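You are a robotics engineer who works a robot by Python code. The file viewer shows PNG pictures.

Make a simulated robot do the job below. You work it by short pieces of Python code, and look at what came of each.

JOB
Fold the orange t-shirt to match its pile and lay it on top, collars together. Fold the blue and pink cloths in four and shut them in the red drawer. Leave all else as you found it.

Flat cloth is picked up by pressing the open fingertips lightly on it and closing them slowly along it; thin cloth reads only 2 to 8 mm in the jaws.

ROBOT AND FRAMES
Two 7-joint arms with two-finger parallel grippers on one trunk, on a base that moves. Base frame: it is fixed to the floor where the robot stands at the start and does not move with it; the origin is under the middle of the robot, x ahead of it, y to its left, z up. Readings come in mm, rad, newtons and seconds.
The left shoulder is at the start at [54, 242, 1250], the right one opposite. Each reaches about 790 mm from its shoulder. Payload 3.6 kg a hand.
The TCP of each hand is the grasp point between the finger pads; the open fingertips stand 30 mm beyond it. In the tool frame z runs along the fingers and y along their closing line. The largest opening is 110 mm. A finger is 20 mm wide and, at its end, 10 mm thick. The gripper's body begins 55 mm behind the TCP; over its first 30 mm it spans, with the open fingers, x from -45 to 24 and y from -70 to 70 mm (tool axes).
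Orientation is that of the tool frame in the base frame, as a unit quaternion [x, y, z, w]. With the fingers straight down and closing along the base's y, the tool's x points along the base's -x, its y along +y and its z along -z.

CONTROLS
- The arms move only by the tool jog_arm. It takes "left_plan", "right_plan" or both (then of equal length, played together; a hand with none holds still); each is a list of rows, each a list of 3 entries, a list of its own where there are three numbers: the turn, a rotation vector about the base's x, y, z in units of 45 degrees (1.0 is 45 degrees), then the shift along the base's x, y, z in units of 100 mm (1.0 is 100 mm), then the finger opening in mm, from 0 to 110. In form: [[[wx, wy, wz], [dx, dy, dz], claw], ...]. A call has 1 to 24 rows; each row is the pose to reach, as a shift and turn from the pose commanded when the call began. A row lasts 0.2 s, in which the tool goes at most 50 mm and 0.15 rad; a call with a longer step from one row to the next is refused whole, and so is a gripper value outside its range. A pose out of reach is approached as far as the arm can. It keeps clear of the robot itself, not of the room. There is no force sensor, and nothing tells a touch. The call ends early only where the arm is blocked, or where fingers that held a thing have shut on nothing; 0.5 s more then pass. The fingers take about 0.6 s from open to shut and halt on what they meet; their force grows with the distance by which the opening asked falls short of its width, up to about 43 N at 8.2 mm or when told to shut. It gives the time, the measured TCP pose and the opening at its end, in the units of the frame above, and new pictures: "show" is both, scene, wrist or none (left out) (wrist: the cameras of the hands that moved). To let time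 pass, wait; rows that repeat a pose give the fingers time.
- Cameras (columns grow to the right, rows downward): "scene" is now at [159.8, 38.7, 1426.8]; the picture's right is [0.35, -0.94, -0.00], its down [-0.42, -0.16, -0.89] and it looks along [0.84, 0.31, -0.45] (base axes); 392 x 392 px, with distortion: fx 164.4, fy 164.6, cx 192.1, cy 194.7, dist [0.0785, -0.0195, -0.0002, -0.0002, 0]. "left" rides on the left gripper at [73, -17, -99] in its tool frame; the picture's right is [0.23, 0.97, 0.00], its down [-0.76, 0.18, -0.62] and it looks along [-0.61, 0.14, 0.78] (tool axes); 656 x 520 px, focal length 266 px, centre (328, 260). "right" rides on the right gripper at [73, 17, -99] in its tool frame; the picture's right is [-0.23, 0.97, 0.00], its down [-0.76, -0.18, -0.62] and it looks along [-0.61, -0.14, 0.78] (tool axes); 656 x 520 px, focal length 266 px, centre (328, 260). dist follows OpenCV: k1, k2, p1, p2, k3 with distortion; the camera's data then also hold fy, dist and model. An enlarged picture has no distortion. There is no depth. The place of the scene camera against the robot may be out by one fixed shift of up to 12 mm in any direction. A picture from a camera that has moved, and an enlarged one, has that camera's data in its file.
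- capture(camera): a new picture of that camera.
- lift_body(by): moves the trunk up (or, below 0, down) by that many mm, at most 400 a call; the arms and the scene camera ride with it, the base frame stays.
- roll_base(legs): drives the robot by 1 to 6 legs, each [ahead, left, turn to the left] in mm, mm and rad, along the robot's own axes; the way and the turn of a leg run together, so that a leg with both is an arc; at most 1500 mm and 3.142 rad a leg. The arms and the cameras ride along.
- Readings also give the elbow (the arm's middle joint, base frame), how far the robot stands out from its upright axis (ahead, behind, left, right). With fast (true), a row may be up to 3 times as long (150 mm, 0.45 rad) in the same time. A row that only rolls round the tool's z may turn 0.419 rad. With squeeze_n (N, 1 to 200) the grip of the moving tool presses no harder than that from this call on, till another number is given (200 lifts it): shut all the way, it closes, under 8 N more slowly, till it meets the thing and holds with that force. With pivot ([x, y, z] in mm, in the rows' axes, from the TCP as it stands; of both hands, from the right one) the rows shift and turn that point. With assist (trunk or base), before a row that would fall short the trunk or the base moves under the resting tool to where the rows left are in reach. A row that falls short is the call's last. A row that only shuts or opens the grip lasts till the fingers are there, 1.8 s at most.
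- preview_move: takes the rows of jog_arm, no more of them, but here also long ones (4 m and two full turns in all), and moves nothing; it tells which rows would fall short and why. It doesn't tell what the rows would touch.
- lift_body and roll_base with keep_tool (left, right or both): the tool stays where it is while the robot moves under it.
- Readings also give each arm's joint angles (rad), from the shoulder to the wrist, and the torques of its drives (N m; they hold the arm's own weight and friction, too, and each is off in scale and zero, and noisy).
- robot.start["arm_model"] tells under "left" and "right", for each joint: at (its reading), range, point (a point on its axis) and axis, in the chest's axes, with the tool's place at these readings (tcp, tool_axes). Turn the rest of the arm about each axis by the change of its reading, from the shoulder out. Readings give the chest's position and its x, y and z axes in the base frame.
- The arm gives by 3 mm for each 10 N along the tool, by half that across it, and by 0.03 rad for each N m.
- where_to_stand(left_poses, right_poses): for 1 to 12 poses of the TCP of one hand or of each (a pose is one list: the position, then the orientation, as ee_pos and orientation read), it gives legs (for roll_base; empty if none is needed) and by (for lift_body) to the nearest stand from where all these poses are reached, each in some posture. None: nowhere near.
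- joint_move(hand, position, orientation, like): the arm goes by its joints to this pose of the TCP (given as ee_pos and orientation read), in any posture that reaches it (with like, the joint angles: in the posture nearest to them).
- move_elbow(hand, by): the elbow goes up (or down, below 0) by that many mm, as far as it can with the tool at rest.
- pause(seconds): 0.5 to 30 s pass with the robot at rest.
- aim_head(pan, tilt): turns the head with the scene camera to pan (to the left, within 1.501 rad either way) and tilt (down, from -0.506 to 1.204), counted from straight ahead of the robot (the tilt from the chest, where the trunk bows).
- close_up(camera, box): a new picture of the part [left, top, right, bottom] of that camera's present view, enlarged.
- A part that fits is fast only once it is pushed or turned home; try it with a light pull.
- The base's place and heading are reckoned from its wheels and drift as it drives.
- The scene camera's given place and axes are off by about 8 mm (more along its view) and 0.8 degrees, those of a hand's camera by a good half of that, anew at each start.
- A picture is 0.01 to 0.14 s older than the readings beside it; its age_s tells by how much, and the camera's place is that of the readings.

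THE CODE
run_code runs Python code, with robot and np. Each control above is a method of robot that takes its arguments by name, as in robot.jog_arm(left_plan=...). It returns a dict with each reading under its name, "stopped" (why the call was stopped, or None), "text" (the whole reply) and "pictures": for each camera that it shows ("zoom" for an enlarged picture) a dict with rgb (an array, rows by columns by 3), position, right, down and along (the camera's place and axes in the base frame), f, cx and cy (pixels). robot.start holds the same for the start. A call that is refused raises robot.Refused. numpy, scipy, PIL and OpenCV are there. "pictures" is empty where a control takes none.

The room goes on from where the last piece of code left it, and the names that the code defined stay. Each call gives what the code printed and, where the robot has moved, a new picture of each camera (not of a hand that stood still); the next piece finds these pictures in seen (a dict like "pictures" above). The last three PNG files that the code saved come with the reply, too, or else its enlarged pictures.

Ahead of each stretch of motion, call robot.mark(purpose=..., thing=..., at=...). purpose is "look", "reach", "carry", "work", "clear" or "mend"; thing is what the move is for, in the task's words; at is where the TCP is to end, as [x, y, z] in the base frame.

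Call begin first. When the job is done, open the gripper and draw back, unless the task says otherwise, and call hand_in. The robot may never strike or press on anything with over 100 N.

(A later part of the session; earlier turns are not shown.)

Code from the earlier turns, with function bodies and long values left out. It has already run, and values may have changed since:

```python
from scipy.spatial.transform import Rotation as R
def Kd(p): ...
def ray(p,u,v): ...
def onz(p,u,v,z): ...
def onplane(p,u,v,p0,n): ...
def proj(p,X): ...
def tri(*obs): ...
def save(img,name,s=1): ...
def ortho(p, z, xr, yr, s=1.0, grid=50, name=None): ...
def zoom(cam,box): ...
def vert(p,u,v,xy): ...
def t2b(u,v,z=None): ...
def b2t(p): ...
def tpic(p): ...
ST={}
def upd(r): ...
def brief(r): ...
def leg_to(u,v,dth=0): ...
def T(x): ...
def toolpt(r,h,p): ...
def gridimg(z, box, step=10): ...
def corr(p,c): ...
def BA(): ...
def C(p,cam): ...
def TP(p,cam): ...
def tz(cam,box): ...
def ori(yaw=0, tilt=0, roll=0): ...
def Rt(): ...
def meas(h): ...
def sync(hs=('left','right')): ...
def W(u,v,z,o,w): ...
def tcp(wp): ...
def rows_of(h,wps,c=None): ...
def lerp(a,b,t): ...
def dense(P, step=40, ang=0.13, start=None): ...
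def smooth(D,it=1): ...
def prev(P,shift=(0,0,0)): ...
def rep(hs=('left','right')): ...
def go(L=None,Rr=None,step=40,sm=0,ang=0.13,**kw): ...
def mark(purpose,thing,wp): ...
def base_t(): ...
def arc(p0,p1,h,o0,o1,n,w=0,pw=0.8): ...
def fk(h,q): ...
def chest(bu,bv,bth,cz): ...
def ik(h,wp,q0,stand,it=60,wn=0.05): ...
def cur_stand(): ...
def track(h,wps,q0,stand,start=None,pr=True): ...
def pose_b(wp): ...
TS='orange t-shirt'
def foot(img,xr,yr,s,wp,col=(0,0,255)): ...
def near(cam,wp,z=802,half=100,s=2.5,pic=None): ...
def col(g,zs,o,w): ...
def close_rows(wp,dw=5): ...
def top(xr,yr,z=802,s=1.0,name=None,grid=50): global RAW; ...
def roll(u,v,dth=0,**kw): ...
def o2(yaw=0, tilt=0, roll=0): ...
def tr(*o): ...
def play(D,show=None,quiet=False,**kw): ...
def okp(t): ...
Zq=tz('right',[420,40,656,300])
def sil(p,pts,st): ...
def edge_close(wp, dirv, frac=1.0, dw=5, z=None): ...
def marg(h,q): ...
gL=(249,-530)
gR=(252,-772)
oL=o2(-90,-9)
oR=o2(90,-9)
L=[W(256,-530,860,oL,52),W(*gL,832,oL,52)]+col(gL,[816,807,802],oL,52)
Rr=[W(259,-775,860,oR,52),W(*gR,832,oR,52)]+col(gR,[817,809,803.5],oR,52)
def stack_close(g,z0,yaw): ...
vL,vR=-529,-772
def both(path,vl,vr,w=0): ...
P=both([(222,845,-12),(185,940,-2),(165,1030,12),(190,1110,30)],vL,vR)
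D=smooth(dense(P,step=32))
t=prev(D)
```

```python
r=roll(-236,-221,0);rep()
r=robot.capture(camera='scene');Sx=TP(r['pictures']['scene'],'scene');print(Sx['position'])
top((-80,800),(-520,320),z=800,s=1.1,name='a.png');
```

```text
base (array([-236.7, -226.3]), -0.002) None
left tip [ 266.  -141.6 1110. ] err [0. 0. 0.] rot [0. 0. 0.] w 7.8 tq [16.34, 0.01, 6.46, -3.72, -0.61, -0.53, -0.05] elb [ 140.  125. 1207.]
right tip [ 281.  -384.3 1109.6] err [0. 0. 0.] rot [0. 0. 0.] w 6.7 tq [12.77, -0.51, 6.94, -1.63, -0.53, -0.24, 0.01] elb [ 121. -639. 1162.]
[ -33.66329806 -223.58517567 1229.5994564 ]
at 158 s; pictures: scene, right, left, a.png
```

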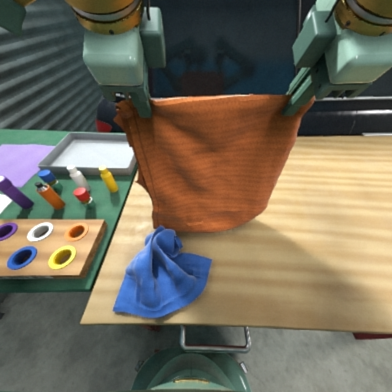

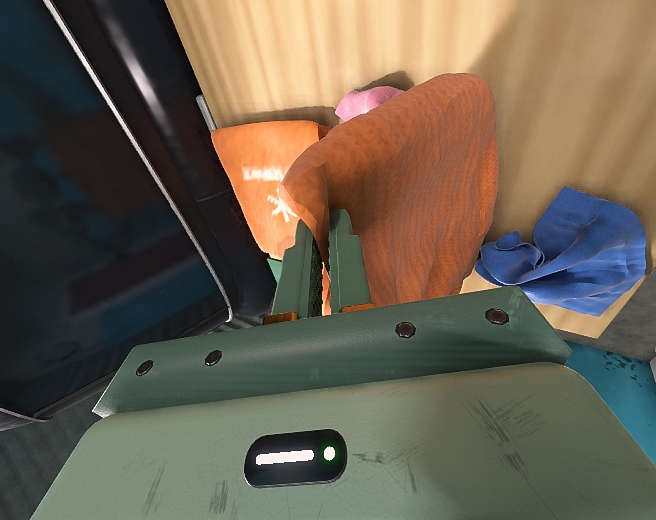

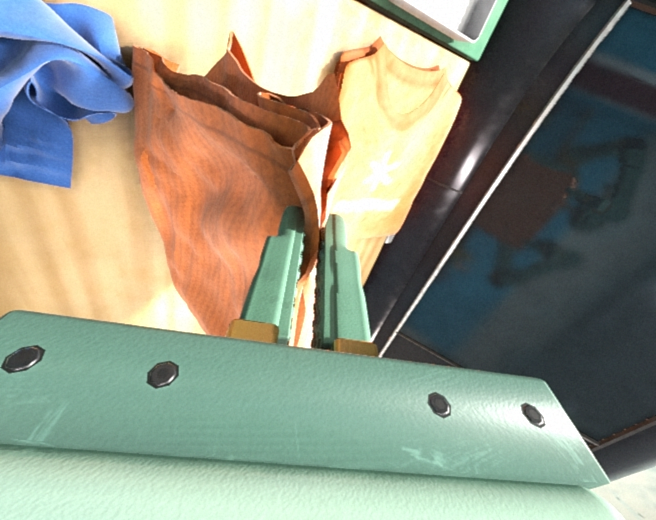

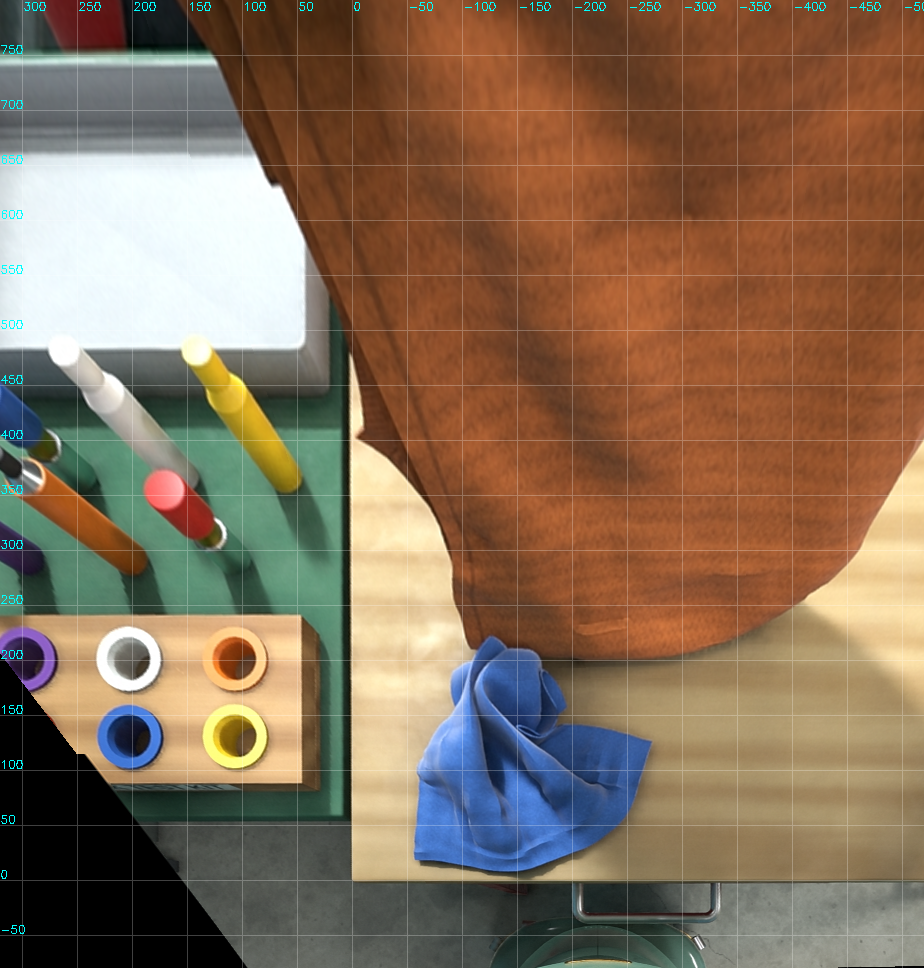

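```python
ZA=tz('scene',[110,90,310,290]);save(ZA['rgb'],'a.png',2.4)
ZC=tz('left',[110,20,370,226]);save(ZC['rgb'],'b.png',1.6)
ZD=tz('right',[270,50,570,288]);save(ZD['rgb'],'c.png',1.4)
PLs=TP(seen['left'],'left');PRs=TP(seen['right'],'right')
tr((Sx,154,228),(PLs,133,47));tr((Sx,264,211),(PRs,478,78));tr((Sx,137,181),(PLs,232,33))
```

```text
[ 202.6 -114.9  820.5] [1.7, 1.7]
[ 237.5 -412.   863.5] [3.0, 3.0]
[266.4 -78.8 938.2] [1.1, 1.1]
at 158 s; pictures: a.png, b.png, c.png
```

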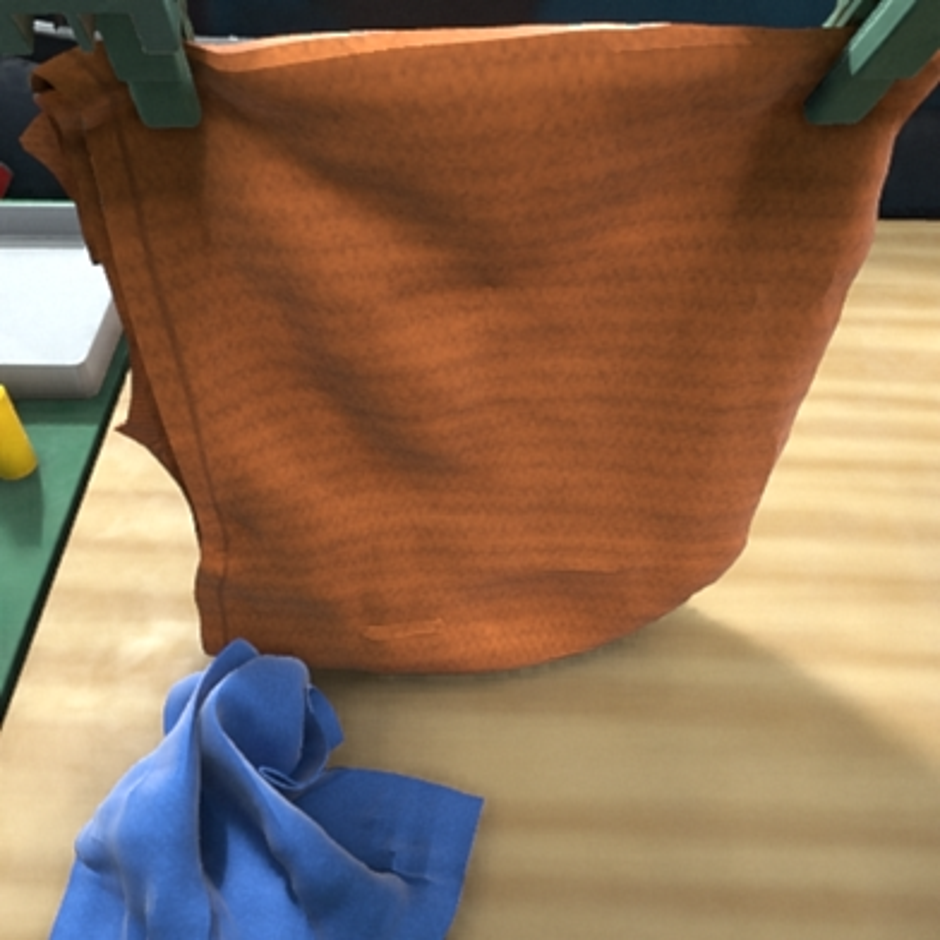

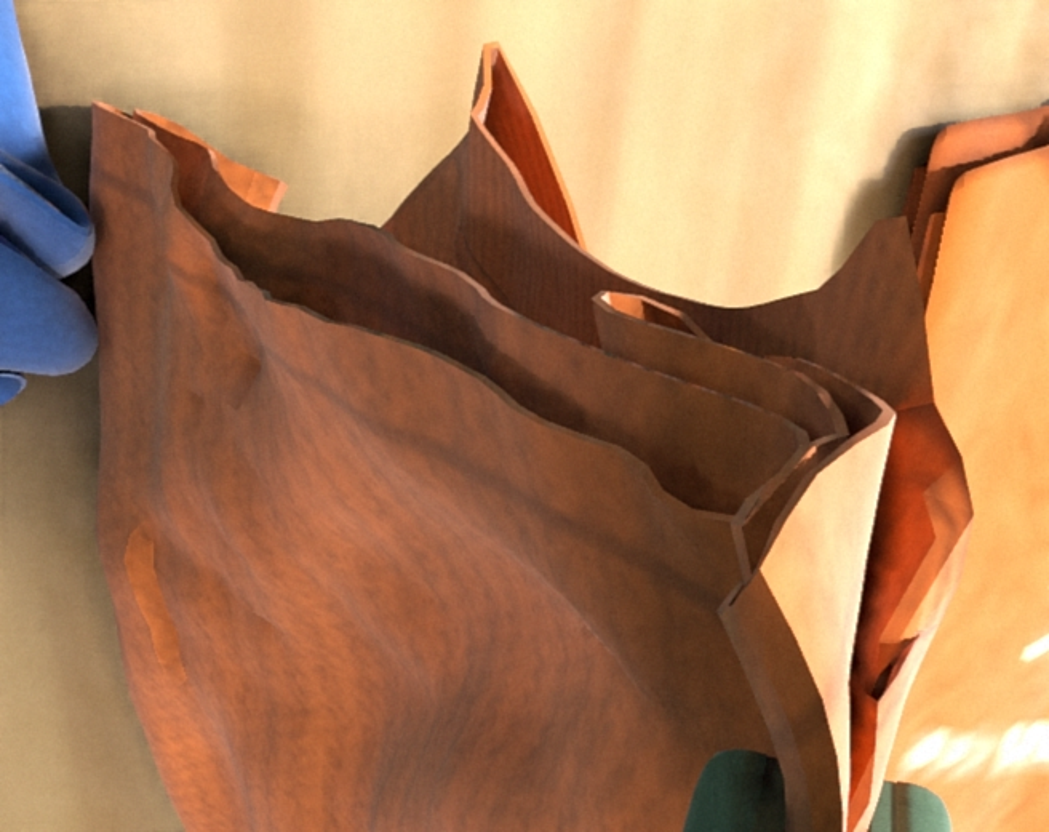

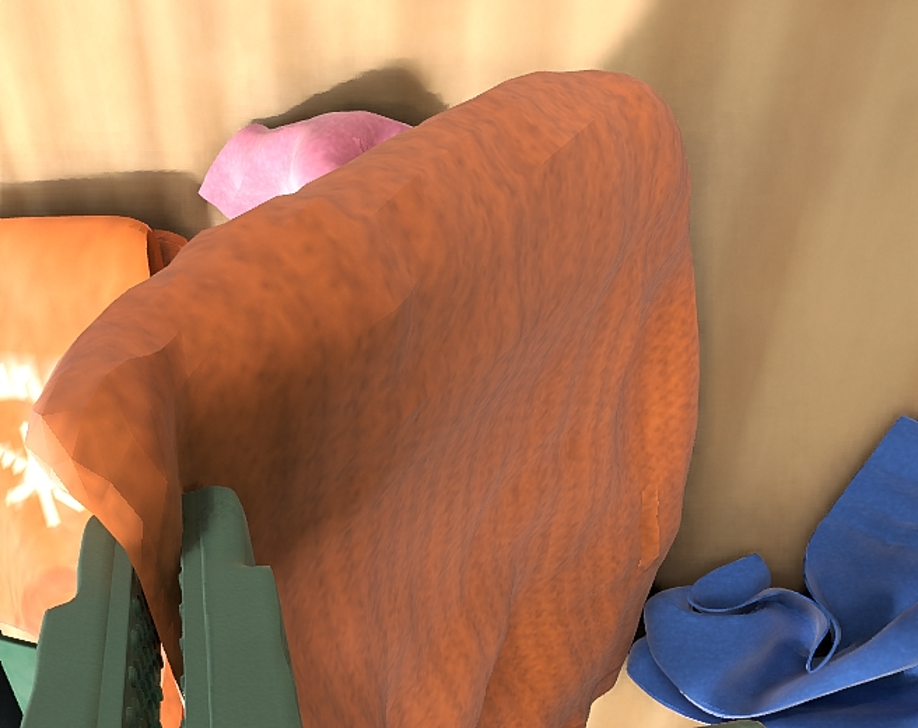

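```python
print(proj(PLs,[[262,-117,873],[255,-130,840],[255,-150,815]]))
def boost(im,g=0.5):
    a=im.astype(float);a=(a/np.percentile(a,99)).clip(0,1)**g*255;return a
Zx=zoom('left',[450,120,620,290]);save(boost(Zx['rgb'],0.8),'a.png',1.4)
Zx=zoom('right',[20,190,220,350]);save(boost(Zx['rgb'],0.8),'b.png',1.4)
Zx=zoom('left',[125,25,245,120]);save(Zx['rgb'],'c.png',1.4)
```

```text
[[207.90053418  74.57763607]
 [194.29192891  80.77281006]
 [190.71739772  95.8533825 ]]
at 158 s; pictures: a.png, b.png, c.png
```

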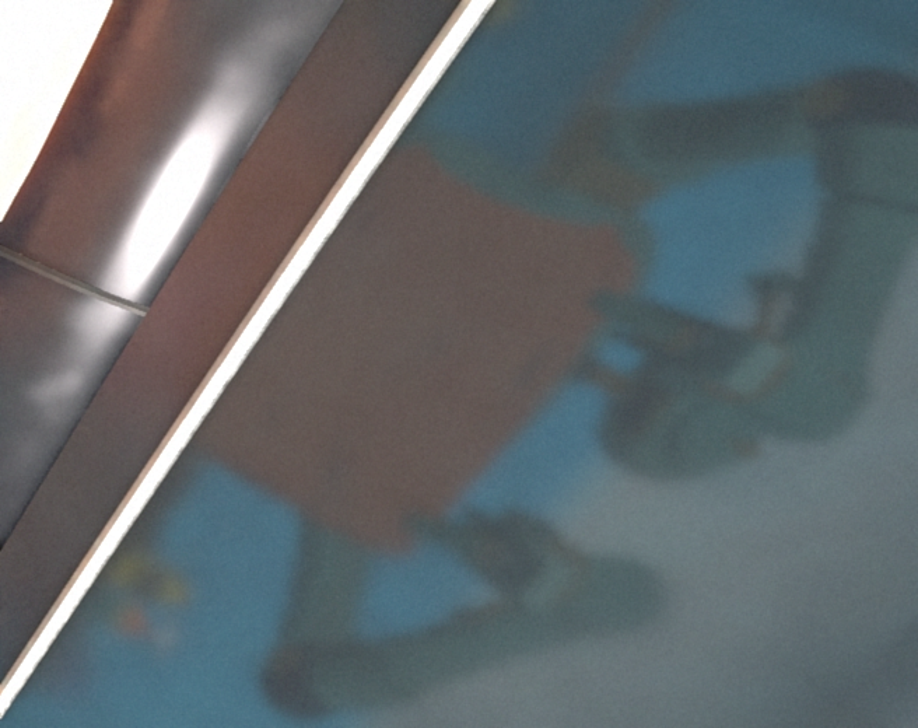

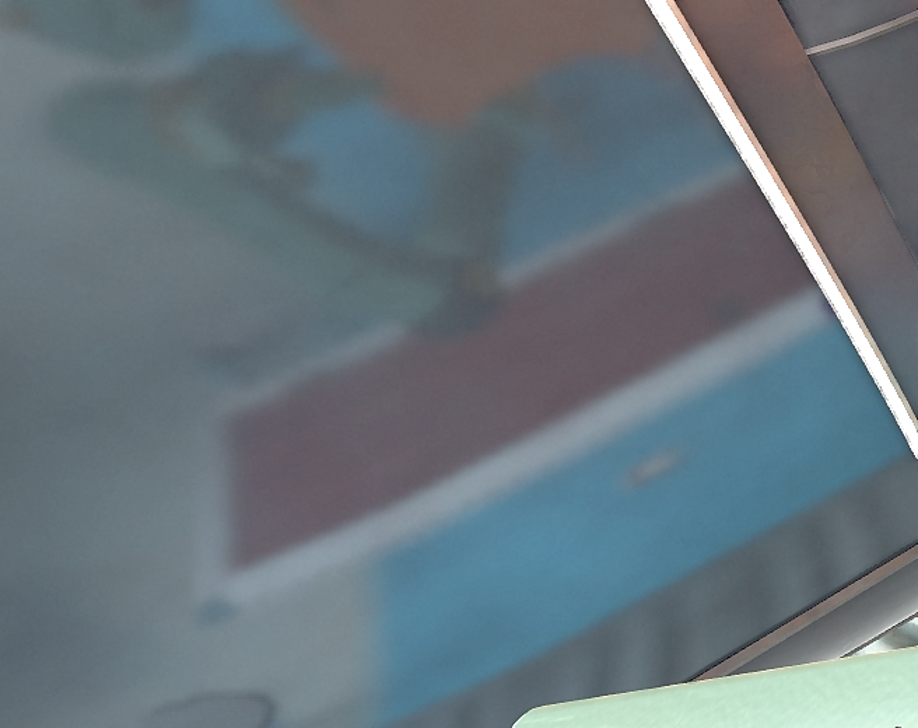

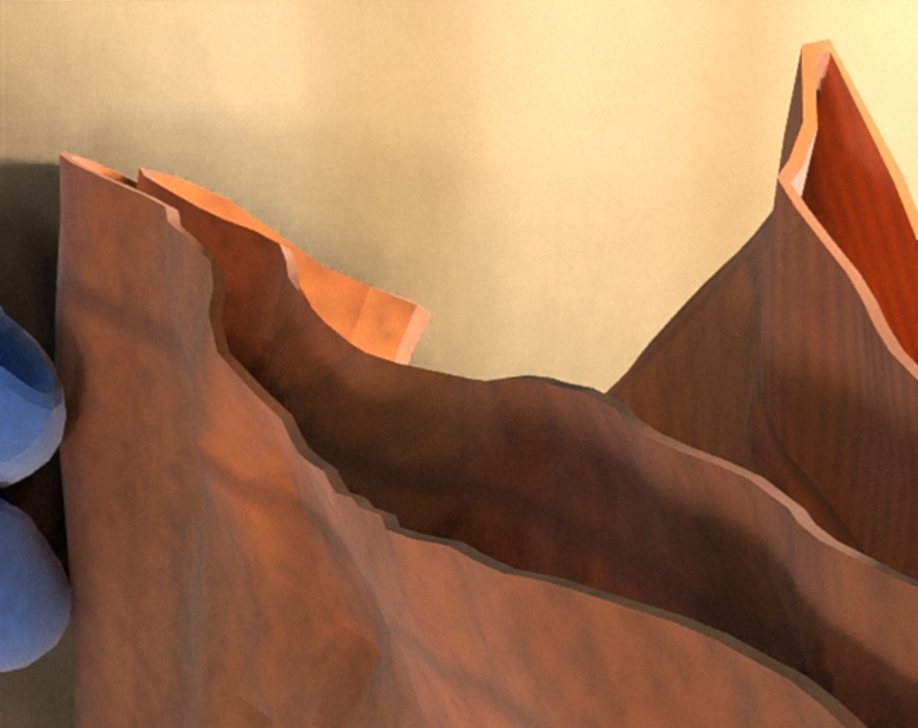

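```python
qL0=[1.59,0.39,-1.38,0.99,1.76,-1.68,1.1];qR0=[1.77,0.68,-1.88,1.44,1.42,-1.06,1.27]
def solve(h,wp,st,q0=None):
    q=np.array(q0 if q0 is not None else (qL0 if h=='left' else qR0),float)
    return ik(h,wp,q,st,it=80)
res=[]
for cz in (1101,1050):
  for th in (0,-0.15,-0.3):
    for bv in (-140,-200,-260):
      for tl in (30,40,50):
        st=(-232,bv,th,cz);e=[]
        for h,u in(('left',675),('right',490)):
            for v,z,ro in((-370,1160,0),(-220,1040,-5),(-75,856,-10)):
                e.append(round(solve(h,W(u,v,z,o2(0,tl,ro),0),st)[1]))
        res.append((max(e),cz,th,bv,tl,e))
for x in sorted(res)[:16]:print(x)
```

```text
(121, 1050, -0.3, -140, 50, [121, 22, 0, 0, 0, 111])
(122, 1101, -0.3, -140, 50, [122, 31, 0, 0, 0, 120])
(126, 1101, -0.15, -200, 50, [126, 47, 16, 0, 0, 93])
(129, 1050, -0.15, -200, 50, [129, 38, 0, 0, 0, 89])
(132, 1050, -0.3, -140, 40, [132, 48, 0, 6, 2, 126])
(143, 1101, -0.3, -140, 40, [143, 55, 8, 0, 3, 125])
(149, 1050, -0.15, -200, 40, [149, 63, 16, 0, 0, 103])
(150, 1101, -0.15, -200, 40, [150, 71, 41, 0, 0, 101])
(155, 1050, -0.15, -260, 50, [101, 20, 0, 0, 0, 155])
(156, 1101, -0.15, -140, 50, [156, 70, 32, 0, 0, 38])
(160, 1101, -0.15, -260, 40, [125, 55, 39, 0, 16, 160])
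(162, 1101, 0, -260, 40, [162, 92, 83, 0, 0, 83])
(163, 1101, -0.3, -200, 50, [94, 9, 0, 0, 9, 163])
(164, 1050, 0, -260, 50, [164, 59, 29, 0, 0, 72])
(165, 1050, -0.15, -260, 40, [125, 47, 12, 0, 16, 165])
(165, 1101, -0.3, -140, 30, [165, 79, 38, 34, 26, 134])
at 158 s; pictures: none, as the robot has not moved
```

```python
res=[]
for cz in (1101,1050):
  for th in (-0.1,-0.2,-0.3):
    for bv in (-220,-270,-320):
      for tl in (35,45):
        e=[];m=[]
        for h,u in(('left',668),('right',497)):
            q=None
            for v,z,ro,db in((-375,1160,0,0),(-310,1010,0,0),(-70,856,-5,180)):
                s=solve(h,W(u,v,z,o2(0,tl,ro),0),(-232,bv+db,th,cz),q);q=s[0];e.append(round(s[1]));m.append(marg(h,q))
        res.append((max(e),-min(x[0] for x in m),cz,th,bv,tl,e,m))
for x in sorted(res)[:12]:print(x)
```

```text
(72, -0.03, 1101, -0.3, -270, 45, [72, 23, 2, 6, 5, 64], [(0.03, 4), (0.03, 4), (0.16, 4), (0.03, 2), (0.03, 2), (0.03, 2)])
(73, -0.03, 1050, -0.3, -270, 45, [73, 16, 0, 12, 2, 58], [(0.09, 4), (0.33, 4), (0.67, 4), (0.03, 2), (0.03, 2), (0.03, 2)])
(76, -0.03, 1050, -0.2, -320, 45, [76, 22, 5, 5, 0, 57], [(0.07, 4), (0.03, 4), (0.03, 4), (0.03, 2), (0.04, 2), (0.03, 2)])
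(76, -0.03, 1101, -0.2, -320, 45, [76, 30, 20, 0, 0, 63], [(0.03, 4), (0.03, 4), (0.33, 4), (0.06, 2), (0.03, 2), (0.03, 2)])
(91, -0.03, 1101, -0.3, -220, 45, [91, 42, 21, 0, 0, 27], [(0.38, 2), (0.44, 4), (0.08, 4), (0.15, 2), (0.17, 2), (0.03, 2)])
(92, -0.03, 1101, -0.2, -270, 45, [92, 46, 34, 0, 0, 14], [(0.34, 2), (0.42, 2), (0.03, 4), (0.28, 2), (0.22, 2), (0.03, 2)])
(94, -0.03, 1050, -0.3, -220, 45, [94, 33, 2, 3, 0, 7], [(0.03, 4), (0.03, 4), (0.03, 4), (0.05, 2), (0.19, 2), (0.03, 2)])
(95, -0.03, 1050, -0.2, -270, 45, [95, 37, 4, 0, 0, 3], [(0.03, 4), (0.03, 4), (0.16, 4), (0.22, 2), (0.24, 2), (0.03, 2)])
(97, -0.03, 1101, -0.1, -320, 45, [97, 54, 48, 0, 0, 13], [(0.31, 2), (0.39, 2), (0.42, 4), (0.34, 2), (0.25, 2), (0.03, 2)])
(98, -0.03, 1101, -0.3, -270, 35, [98, 48, 26, 72, 29, 82], [(0.38, 4), (0.38, 4), (0.03, 4), (0.03, 2), (0.03, 2), (0.03, 2)])
(99, -0.03, 1050, -0.1, -320, 45, [99, 44, 21, 0, 0, 2], [(0.03, 4), (0.03, 4), (0.33, 4), (0.3, 2), (0.27, 2), (0.03, 2)])
(100, -0.03, 1050, -0.3, -270, 35, [100, 42, 7, 73, 26, 77], [(0.03, 4), (0.03, 4), (0.06, 4), (0.14, 2), (0.03, 2), (0.03, 2)])
at 158 s; pictures: none, as the robot has not moved
```

```python
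def tst(st,path,vl,vr):
    for h,v,yw in(('left',vl,-90),('right',vr,90)):
        a=track(h,[W(u,v,z,o2(yw,t),0) for u,z,t in path],ST[h+'_joint angles'],st,pr=False)
        print(h,[(round(x[1]),marg(h,x[0])) for x in a], a[-1][3].round())
vl,vr=-100,-343
path=[(300,1215,45),(590,1205,72),(695,1055,84),(590,960,68),(487,856,50)]
tst((-230,-221,0,1050),path,vl,vr);tst((-230,-221,0,1025),path,vl,vr)
P=both([(275,1160,36),(320,1225,48)],vl,vr)
P['left'][0]=W(272,-128,1165,o2(-90,36),0);P['right'][0]=W(283,-371,1165,o2(90,36),0)
D=smooth(dense(P,step=28));t=prev(D)
if okp(t):
    mark('carry',TS,W(487,-100,855,o2(-90,50),0));r=play(D,show='both')
```

```text
left [(0, (0.31, 6)), (0, (0.52, 2)), (0, (0.34, 4)), (0, (0.66, 2)), (0, (0.74, 2))] [146. 103. 885.]
right [(0, (0.32, 6)), (0, (0.52, 2)), (0, (0.34, 4)), (0, (0.67, 2)), (0, (0.75, 2))] [ 146. -549.  888.]
left [(0, (0.27, 6)), (0, (0.49, 2)), (0, (0.4, 2)), (0, (0.66, 2)), (0, (0.72, 2))] [156.  98. 863.]
right [(0, (0.29, 6)), (0, (0.5, 2)), (0, (0.41, 2)), (0, (0.67, 2)), (0, (0.74, 2))] [ 158. -545.  867.]
every row is in reach
left tip [ 320.5  -99.1 1224.4] err [ 0.5  0.9 -0.6] rot [-0.2  0.1 -0.1] w 7.6 tq [15.58, -0.5, 6.19, -3.56, -0.98, -0.53, -0.03] elb [ 126.  146. 1219.]
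right tip [ 320.7 -342.1 1224.9] err [ 0.7  0.9 -0.1] rot [-0.1  0.  -0.2] w 6.7 tq [12.87, -0.38, 6.76, -2.71, -0.75, -0.4, -0.07] elb [ 128. -587. 1223.]
at 159 s; pictures: scene, right, left
```

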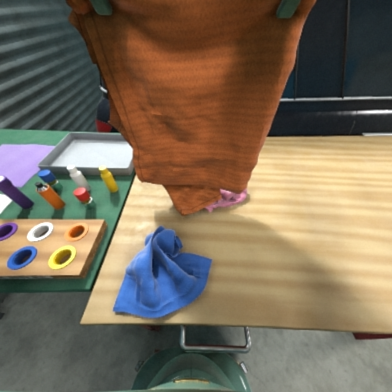

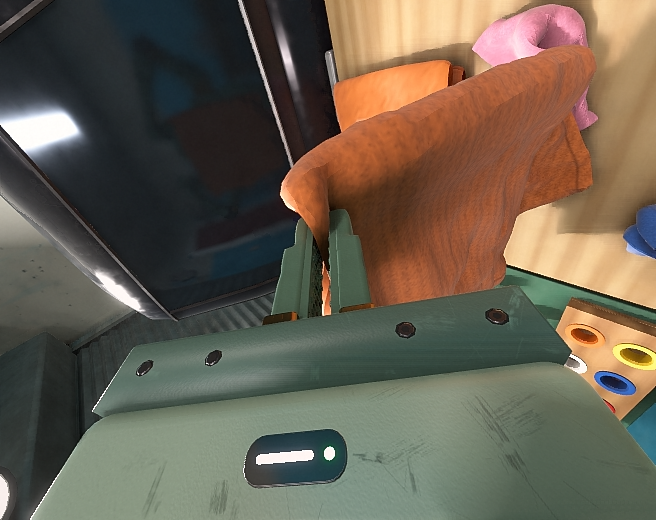

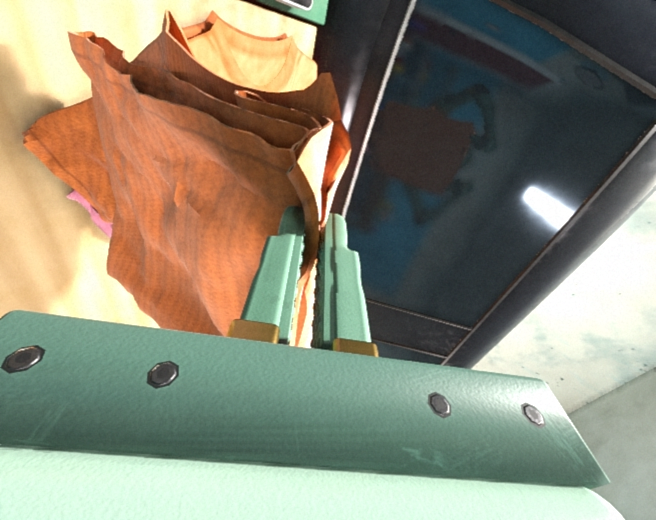

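```python
Sx=TP(seen['scene'],'scene');PLs=TP(seen['left'],'left');PRs=TP(seen['right'],'right')
ZA=tz('scene',[115,90,285,260]);save(ZA['rgb'],'a.png',2.4)
ZC=tz('left',[10,5,330,259]);save(ZC['rgb'],'b.png',1.6)
ZD=tz('right',[380,25,656,244]);save(ZD['rgb'],'c.png',1.4)
tr((Sx,137,180),(PLs,69,33));tr((Sx,247,189),(PRs,590,52));tr((Sx,184,215),(PLs,23,140),(PRs,592,188))
```

```text
[305.2 -68.4 909.7] [5.7, 5.7]
[ 284.  -366.4  900.1] [3.5, 3.5]
[ 252.7 -194.1  819.1] [4.4, 2.5, 4.3]
at 164 s; pictures: a.png, b.png, c.png
```

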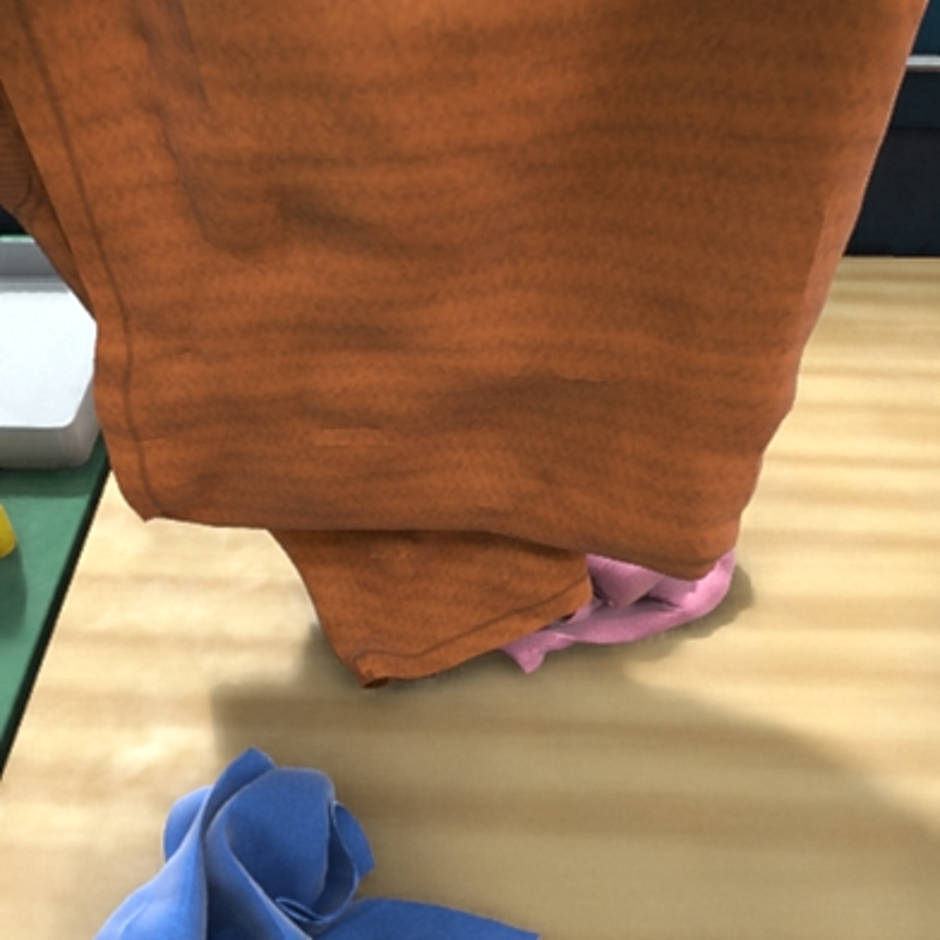

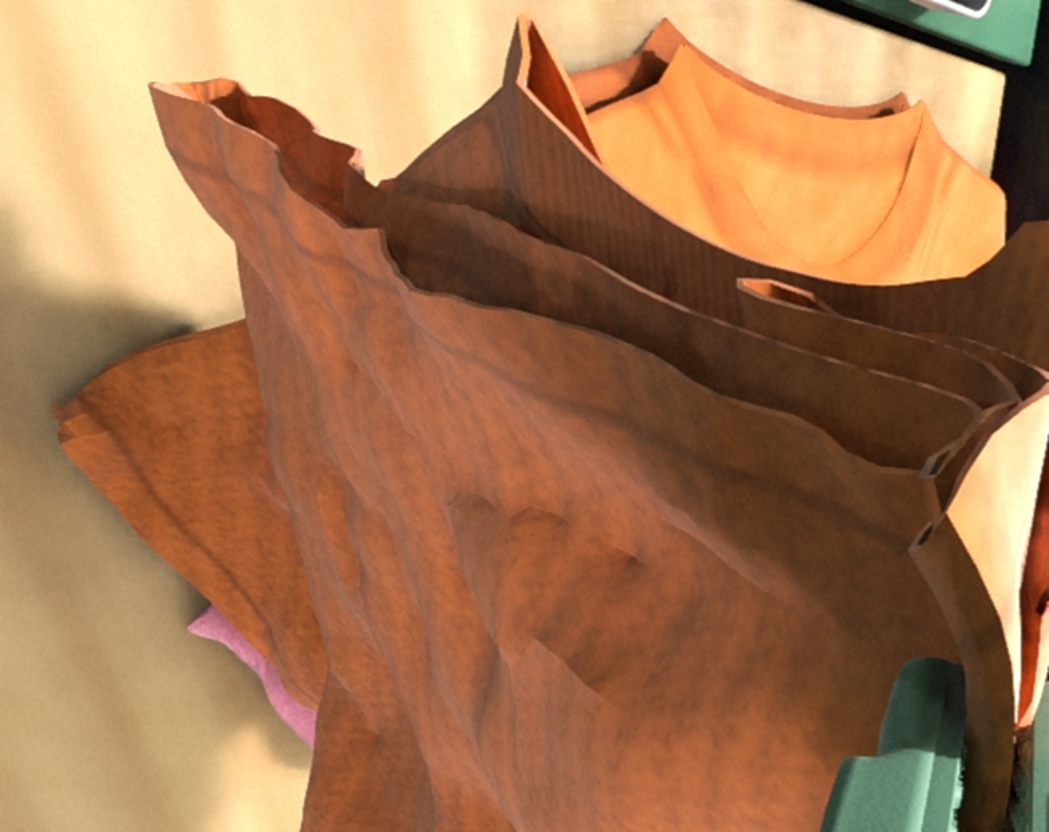

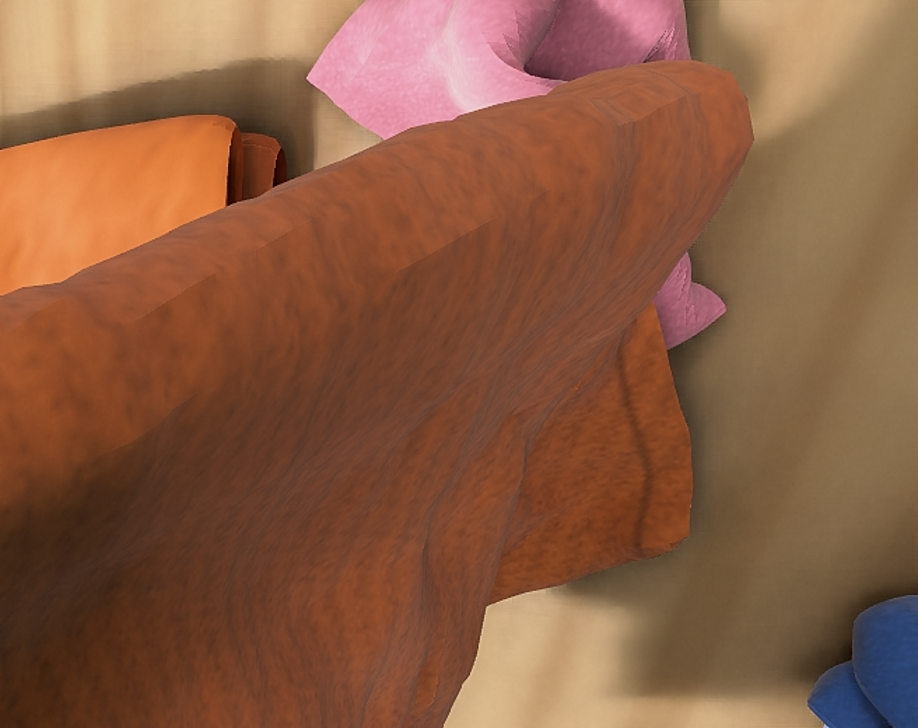

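```python
def rel(p,st):
    q=dict(p);Rz=R.from_euler('z',-st[2]).as_matrix()
    q['position']=Rz@(np.array(p['position'])-[st[0],st[1],0])
    for k in('right','down','along'):q[k]=Rz@np.array(p[k])
    return q
Zn=rel(tz('scene',[140,300,240,392]),cur_stand());save(Zn['rgb'],'a.png',2)
Zqr=rel(Zq,(-420.2,-848.9,0.002))
print(Zn['position'],Zqr['position'])
# plate and seam points on the body's middle plane, from the side view
for u,v in ((955,710),(880,400),(815,640),(838,515),(755,530),(640,495),(555,470)):
    print((u,v),onplane(Zqr,u/1.5,v/1.5,[0,0,0],np.array([0,1.,0])).round())
```

```text
[ 202.94912749    3.43059287 1229.49905053] [ 574.71414512 -352.10063909 1028.16974534]
(955, 710) [158.   0. 804.]
(880, 400) [-66.   0. 549.]
(815, 640) [165.   0. 742.]
(838, 515) [ 66.   0. 653.]
(755, 530) [112.   0. 646.]
(640, 495) [133.   0. 581.]
(555, 470) [153.   0. 524.]
at 168 s; pictures: a.png
```

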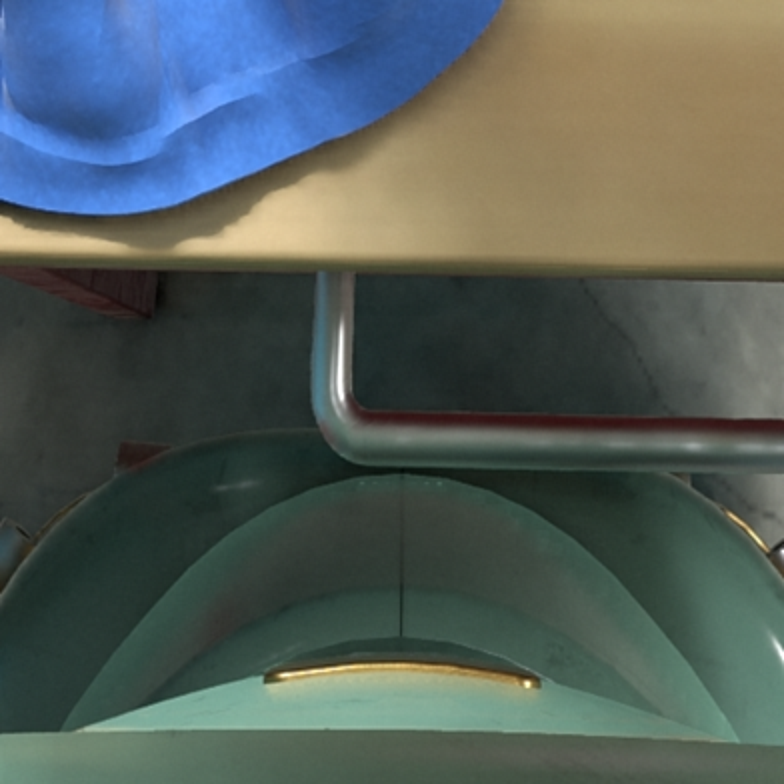

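```python
P=both([(330,1280,52),(370,1322,56)],vl,vr)
D=smooth(dense(P,step=28));t=prev(D)
if okp(t):
    r=play(D,quiet=True)
    r=roll(-216,-224,0)
    P=both([(500,1322,64)],vl,vr);D=dense(P,step=22);t=prev(D)
    P2=both([(500,1322,64),(510,1275,67),(600,1180,76),(700,1081,85),(590,970,68),(487,862,50)],vl,vr);prev(P2)
    if okp(t):
        r=play(D,show='both')
```

```text
every row is in reach
base (array([-215., -222.]), 0.009) None
every row is in reach
left hand would fall short: row 4 (row 4: the arm is stretched; short by 4.0 mm and 0.0 rad; another posture of the arm reaches the last pose; with assist the robot looks for a place from which the rows are in reach)
left tip [ 499.2 -100.3 1322.6] err [-0.8 -0.3  0.6] rot [ 0.1 -0.1  0.1] w 7.4 tq [18.81, 0.97, 4.87, 0.28, -0.93, 0.25, -0.11] elb [ 177.   56. 1209.]
right tip [ 499.3 -343.2 1322.5] err [-0.7 -0.2  0.5] rot [ 0.1 -0.  -0.2] w 6.7 tq [16.47, 1.27, 5.19, 0.95, -0.72, 0.22, 0.08] elb [ 180. -499. 1208.]
at 176 s; pictures: scene, right, left
```

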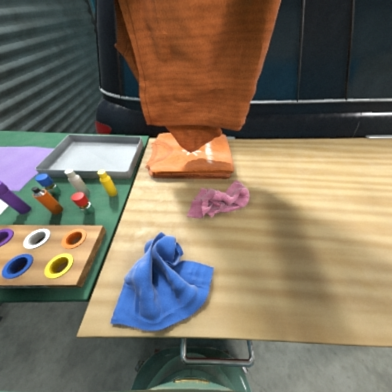

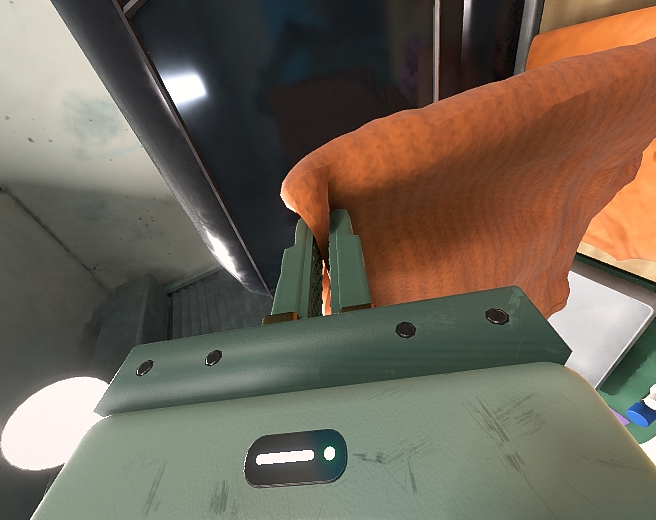

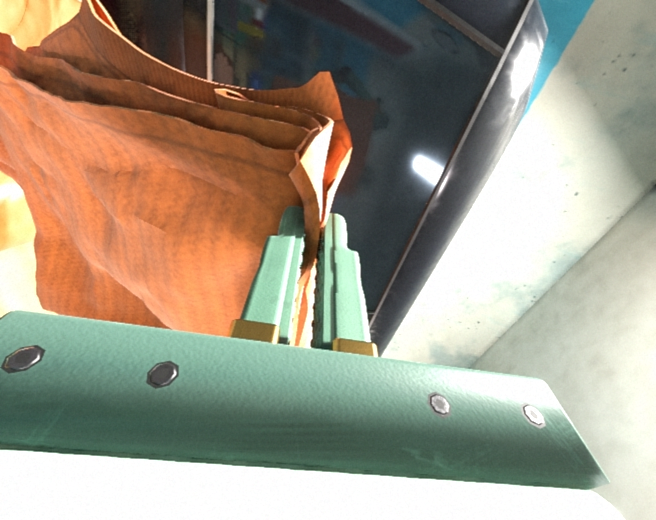

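```python
Sx=TP(seen['scene'],'scene');PLs=TP(seen['left'],'left');PRs=TP(seen['right'],'right')
ZA=tz('scene',[130,80,260,210]);save(ZA['rgb'],'a.png',2.4)
ortho(ZA,835,(380,780),(-450,30),s=1.8,grid=50,name='b.png')
print(Sx['position'])
tr((Sx,141,118),(PLs,2,35))
for z in (860,875,890):print(z,onz(Sx,191,153,z).round())
for z in (985,1000):print(z,onz(Sx,147,124,z).round(),onz(Sx,240,131,z).round())
tr((Sx,115,45),(PLs,88,-3))
print('pile far right corner',onz(PRs,531,38,830))
```

```text
[ -13.88679848 -220.64702951 1229.39902398]
[526.3 -65.1 995.9] [19.6, 19.6]
860 [ 526. -206.  860.]
875 [ 504. -207.  875.]
890 [ 482. -207.  890.]
985 [491. -71. 985.] [ 455. -353.  985.]
1000 [ 460.  -80. 1000.] [ 426. -345. 1000.]
[ 513.6  -34.3 1157.3] [4.4, 4.4]
pile far right corner [ 730.7814114  -363.52990707  830.        ]
at 179 s; pictures: a.png, b.png
```

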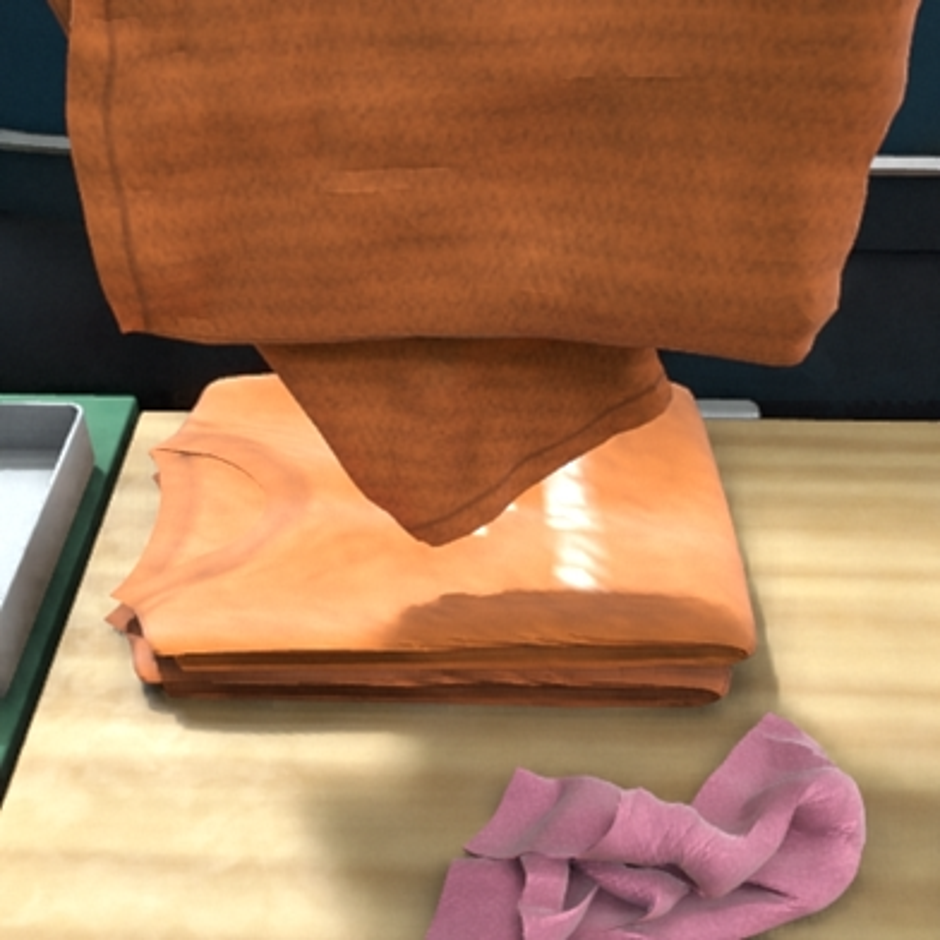

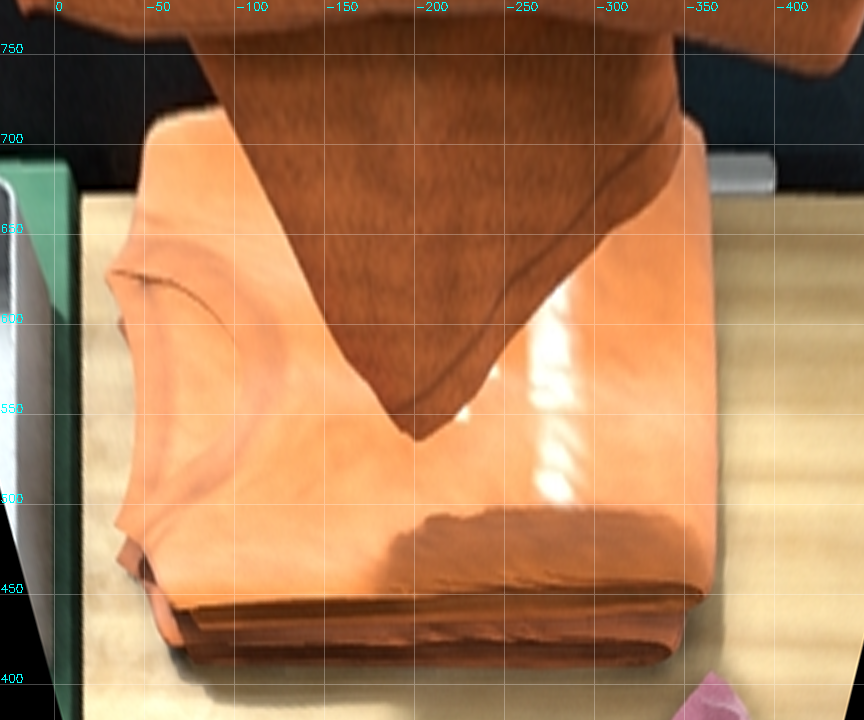

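```python
vl,vr=-96,-339
P=both([(500,1302,65),(562,1238,71),(657,1138,80),(694,1096,84),(694,1078,84)],vl,vr)
D=smooth(dense(P,step=22));print(len(D['left']));t=prev(D)
if okp(t):
    r=play(D,show='both')
    ZA=tz('scene',[130,80,260,210]);save(ZA['rgb'],'a.png',2.4)
    ortho(ZA,842,(380,780),(-450,30),s=1.8,grid=50,name='b.png')
```

```text
17
every row is in reach
left tip [ 693.4  -95.9 1078.3] err [-0.6  0.1  0.3] rot [-0.   0.4 -0.2] w 7.4 tq [24.5, 0.9, 3.34, 1.37, -0.52, 0.18, -0.17] elb [ 197.  -10. 1087.]
right tip [ 693.5 -338.6 1077.9] err [-0.5  0.4 -0.1] rot [ 0.2 -0.  -0.1] w 6.7 tq [21.15, 0.52, 3.31, 2.43, -0.35, 0.1, 0.0] elb [ 200. -434. 1084.]
at 183 s; pictures: scene, right, left, a.png, b.png
```

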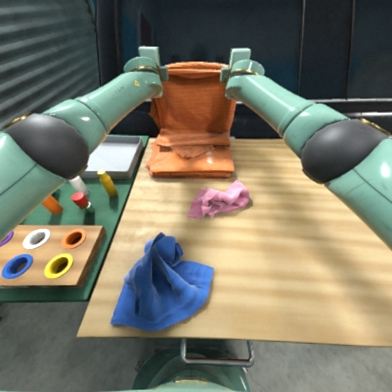

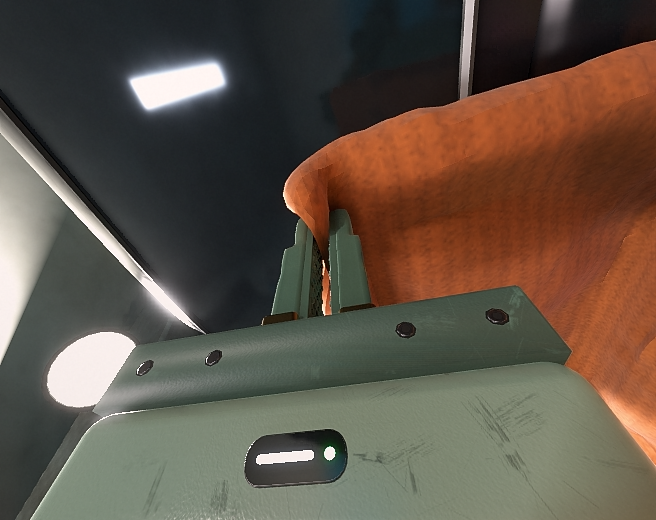

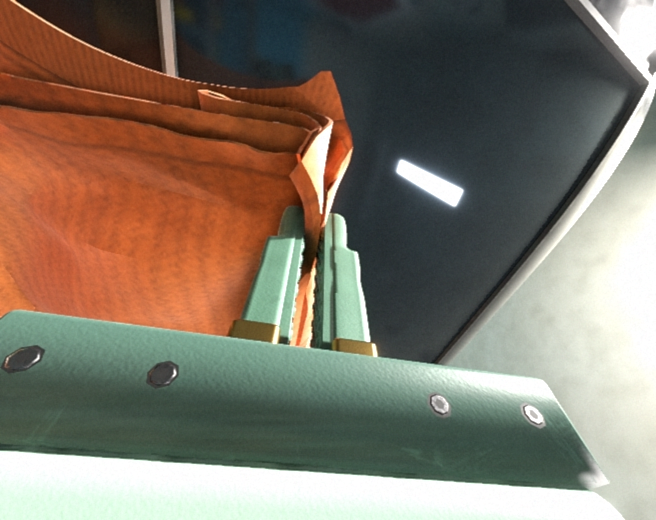

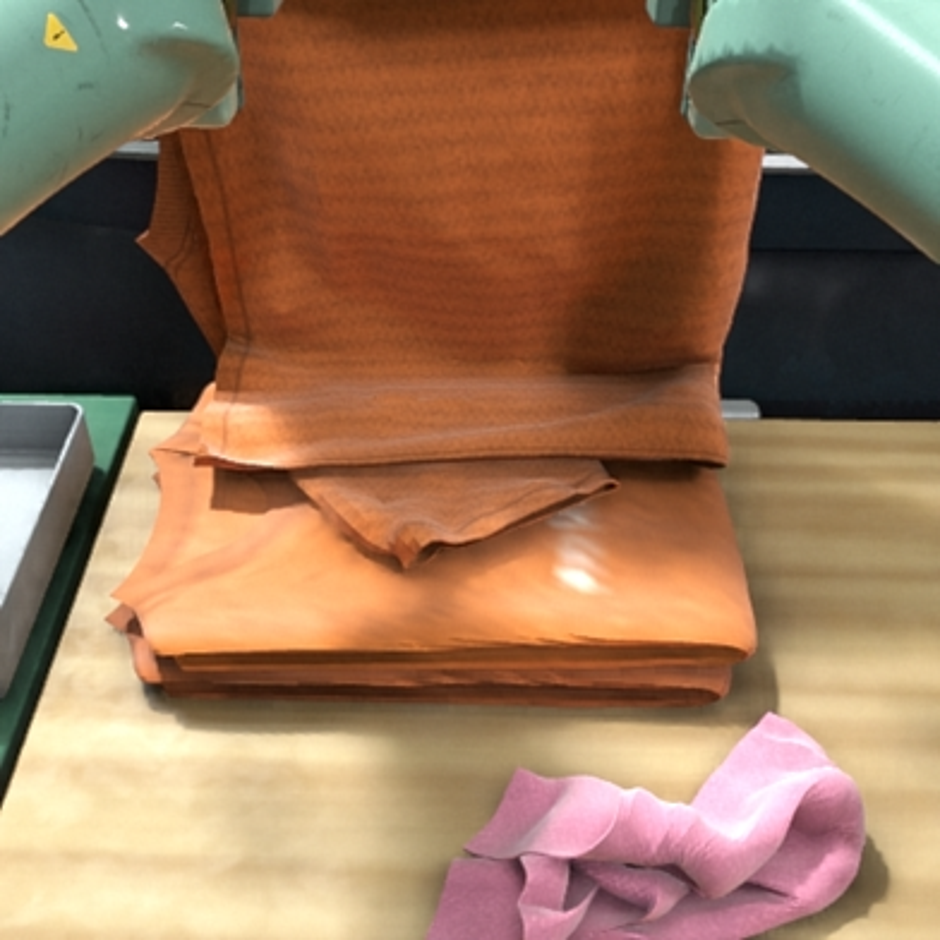

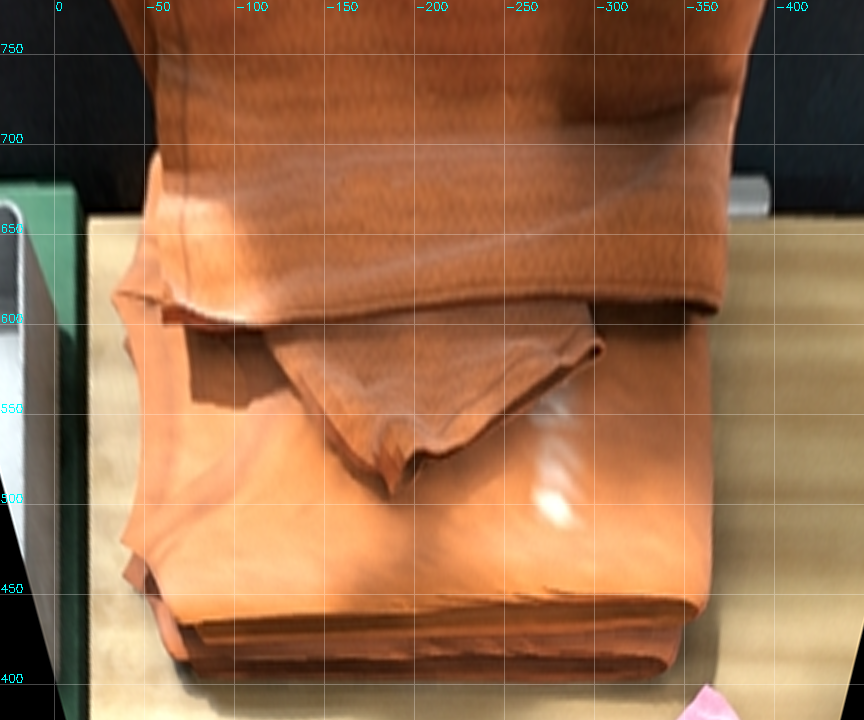

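```python
P=both([(690,1066,83),(620,998,74),(560,938,64)],vl,vr)
D=smooth(dense(P,step=20));print(len(D['left']));t=prev(D)
if okp(t):
    r=play(D,show='both')
```

```text
11
every row is in reach
left tip [559.3 -95.4 939.2] err [-0.7  0.6  1.2] rot [-0.  -0.1  0.1] w 7.1 tq [20.58, 0.26, 7.0, 2.09, -0.77, -0.11, -0.05] elb [163. 109. 982.]
right tip [ 559.2 -338.2  938.5] err [-0.8  0.8  0.5] rot [ 0.1 -0.2  0.1] w 6.7 tq [17.41, -0.21, 7.22, 2.33, -0.57, -0.08, 0.0] elb [ 167. -548.  982.]
at 190 s; pictures: scene, right, left
```

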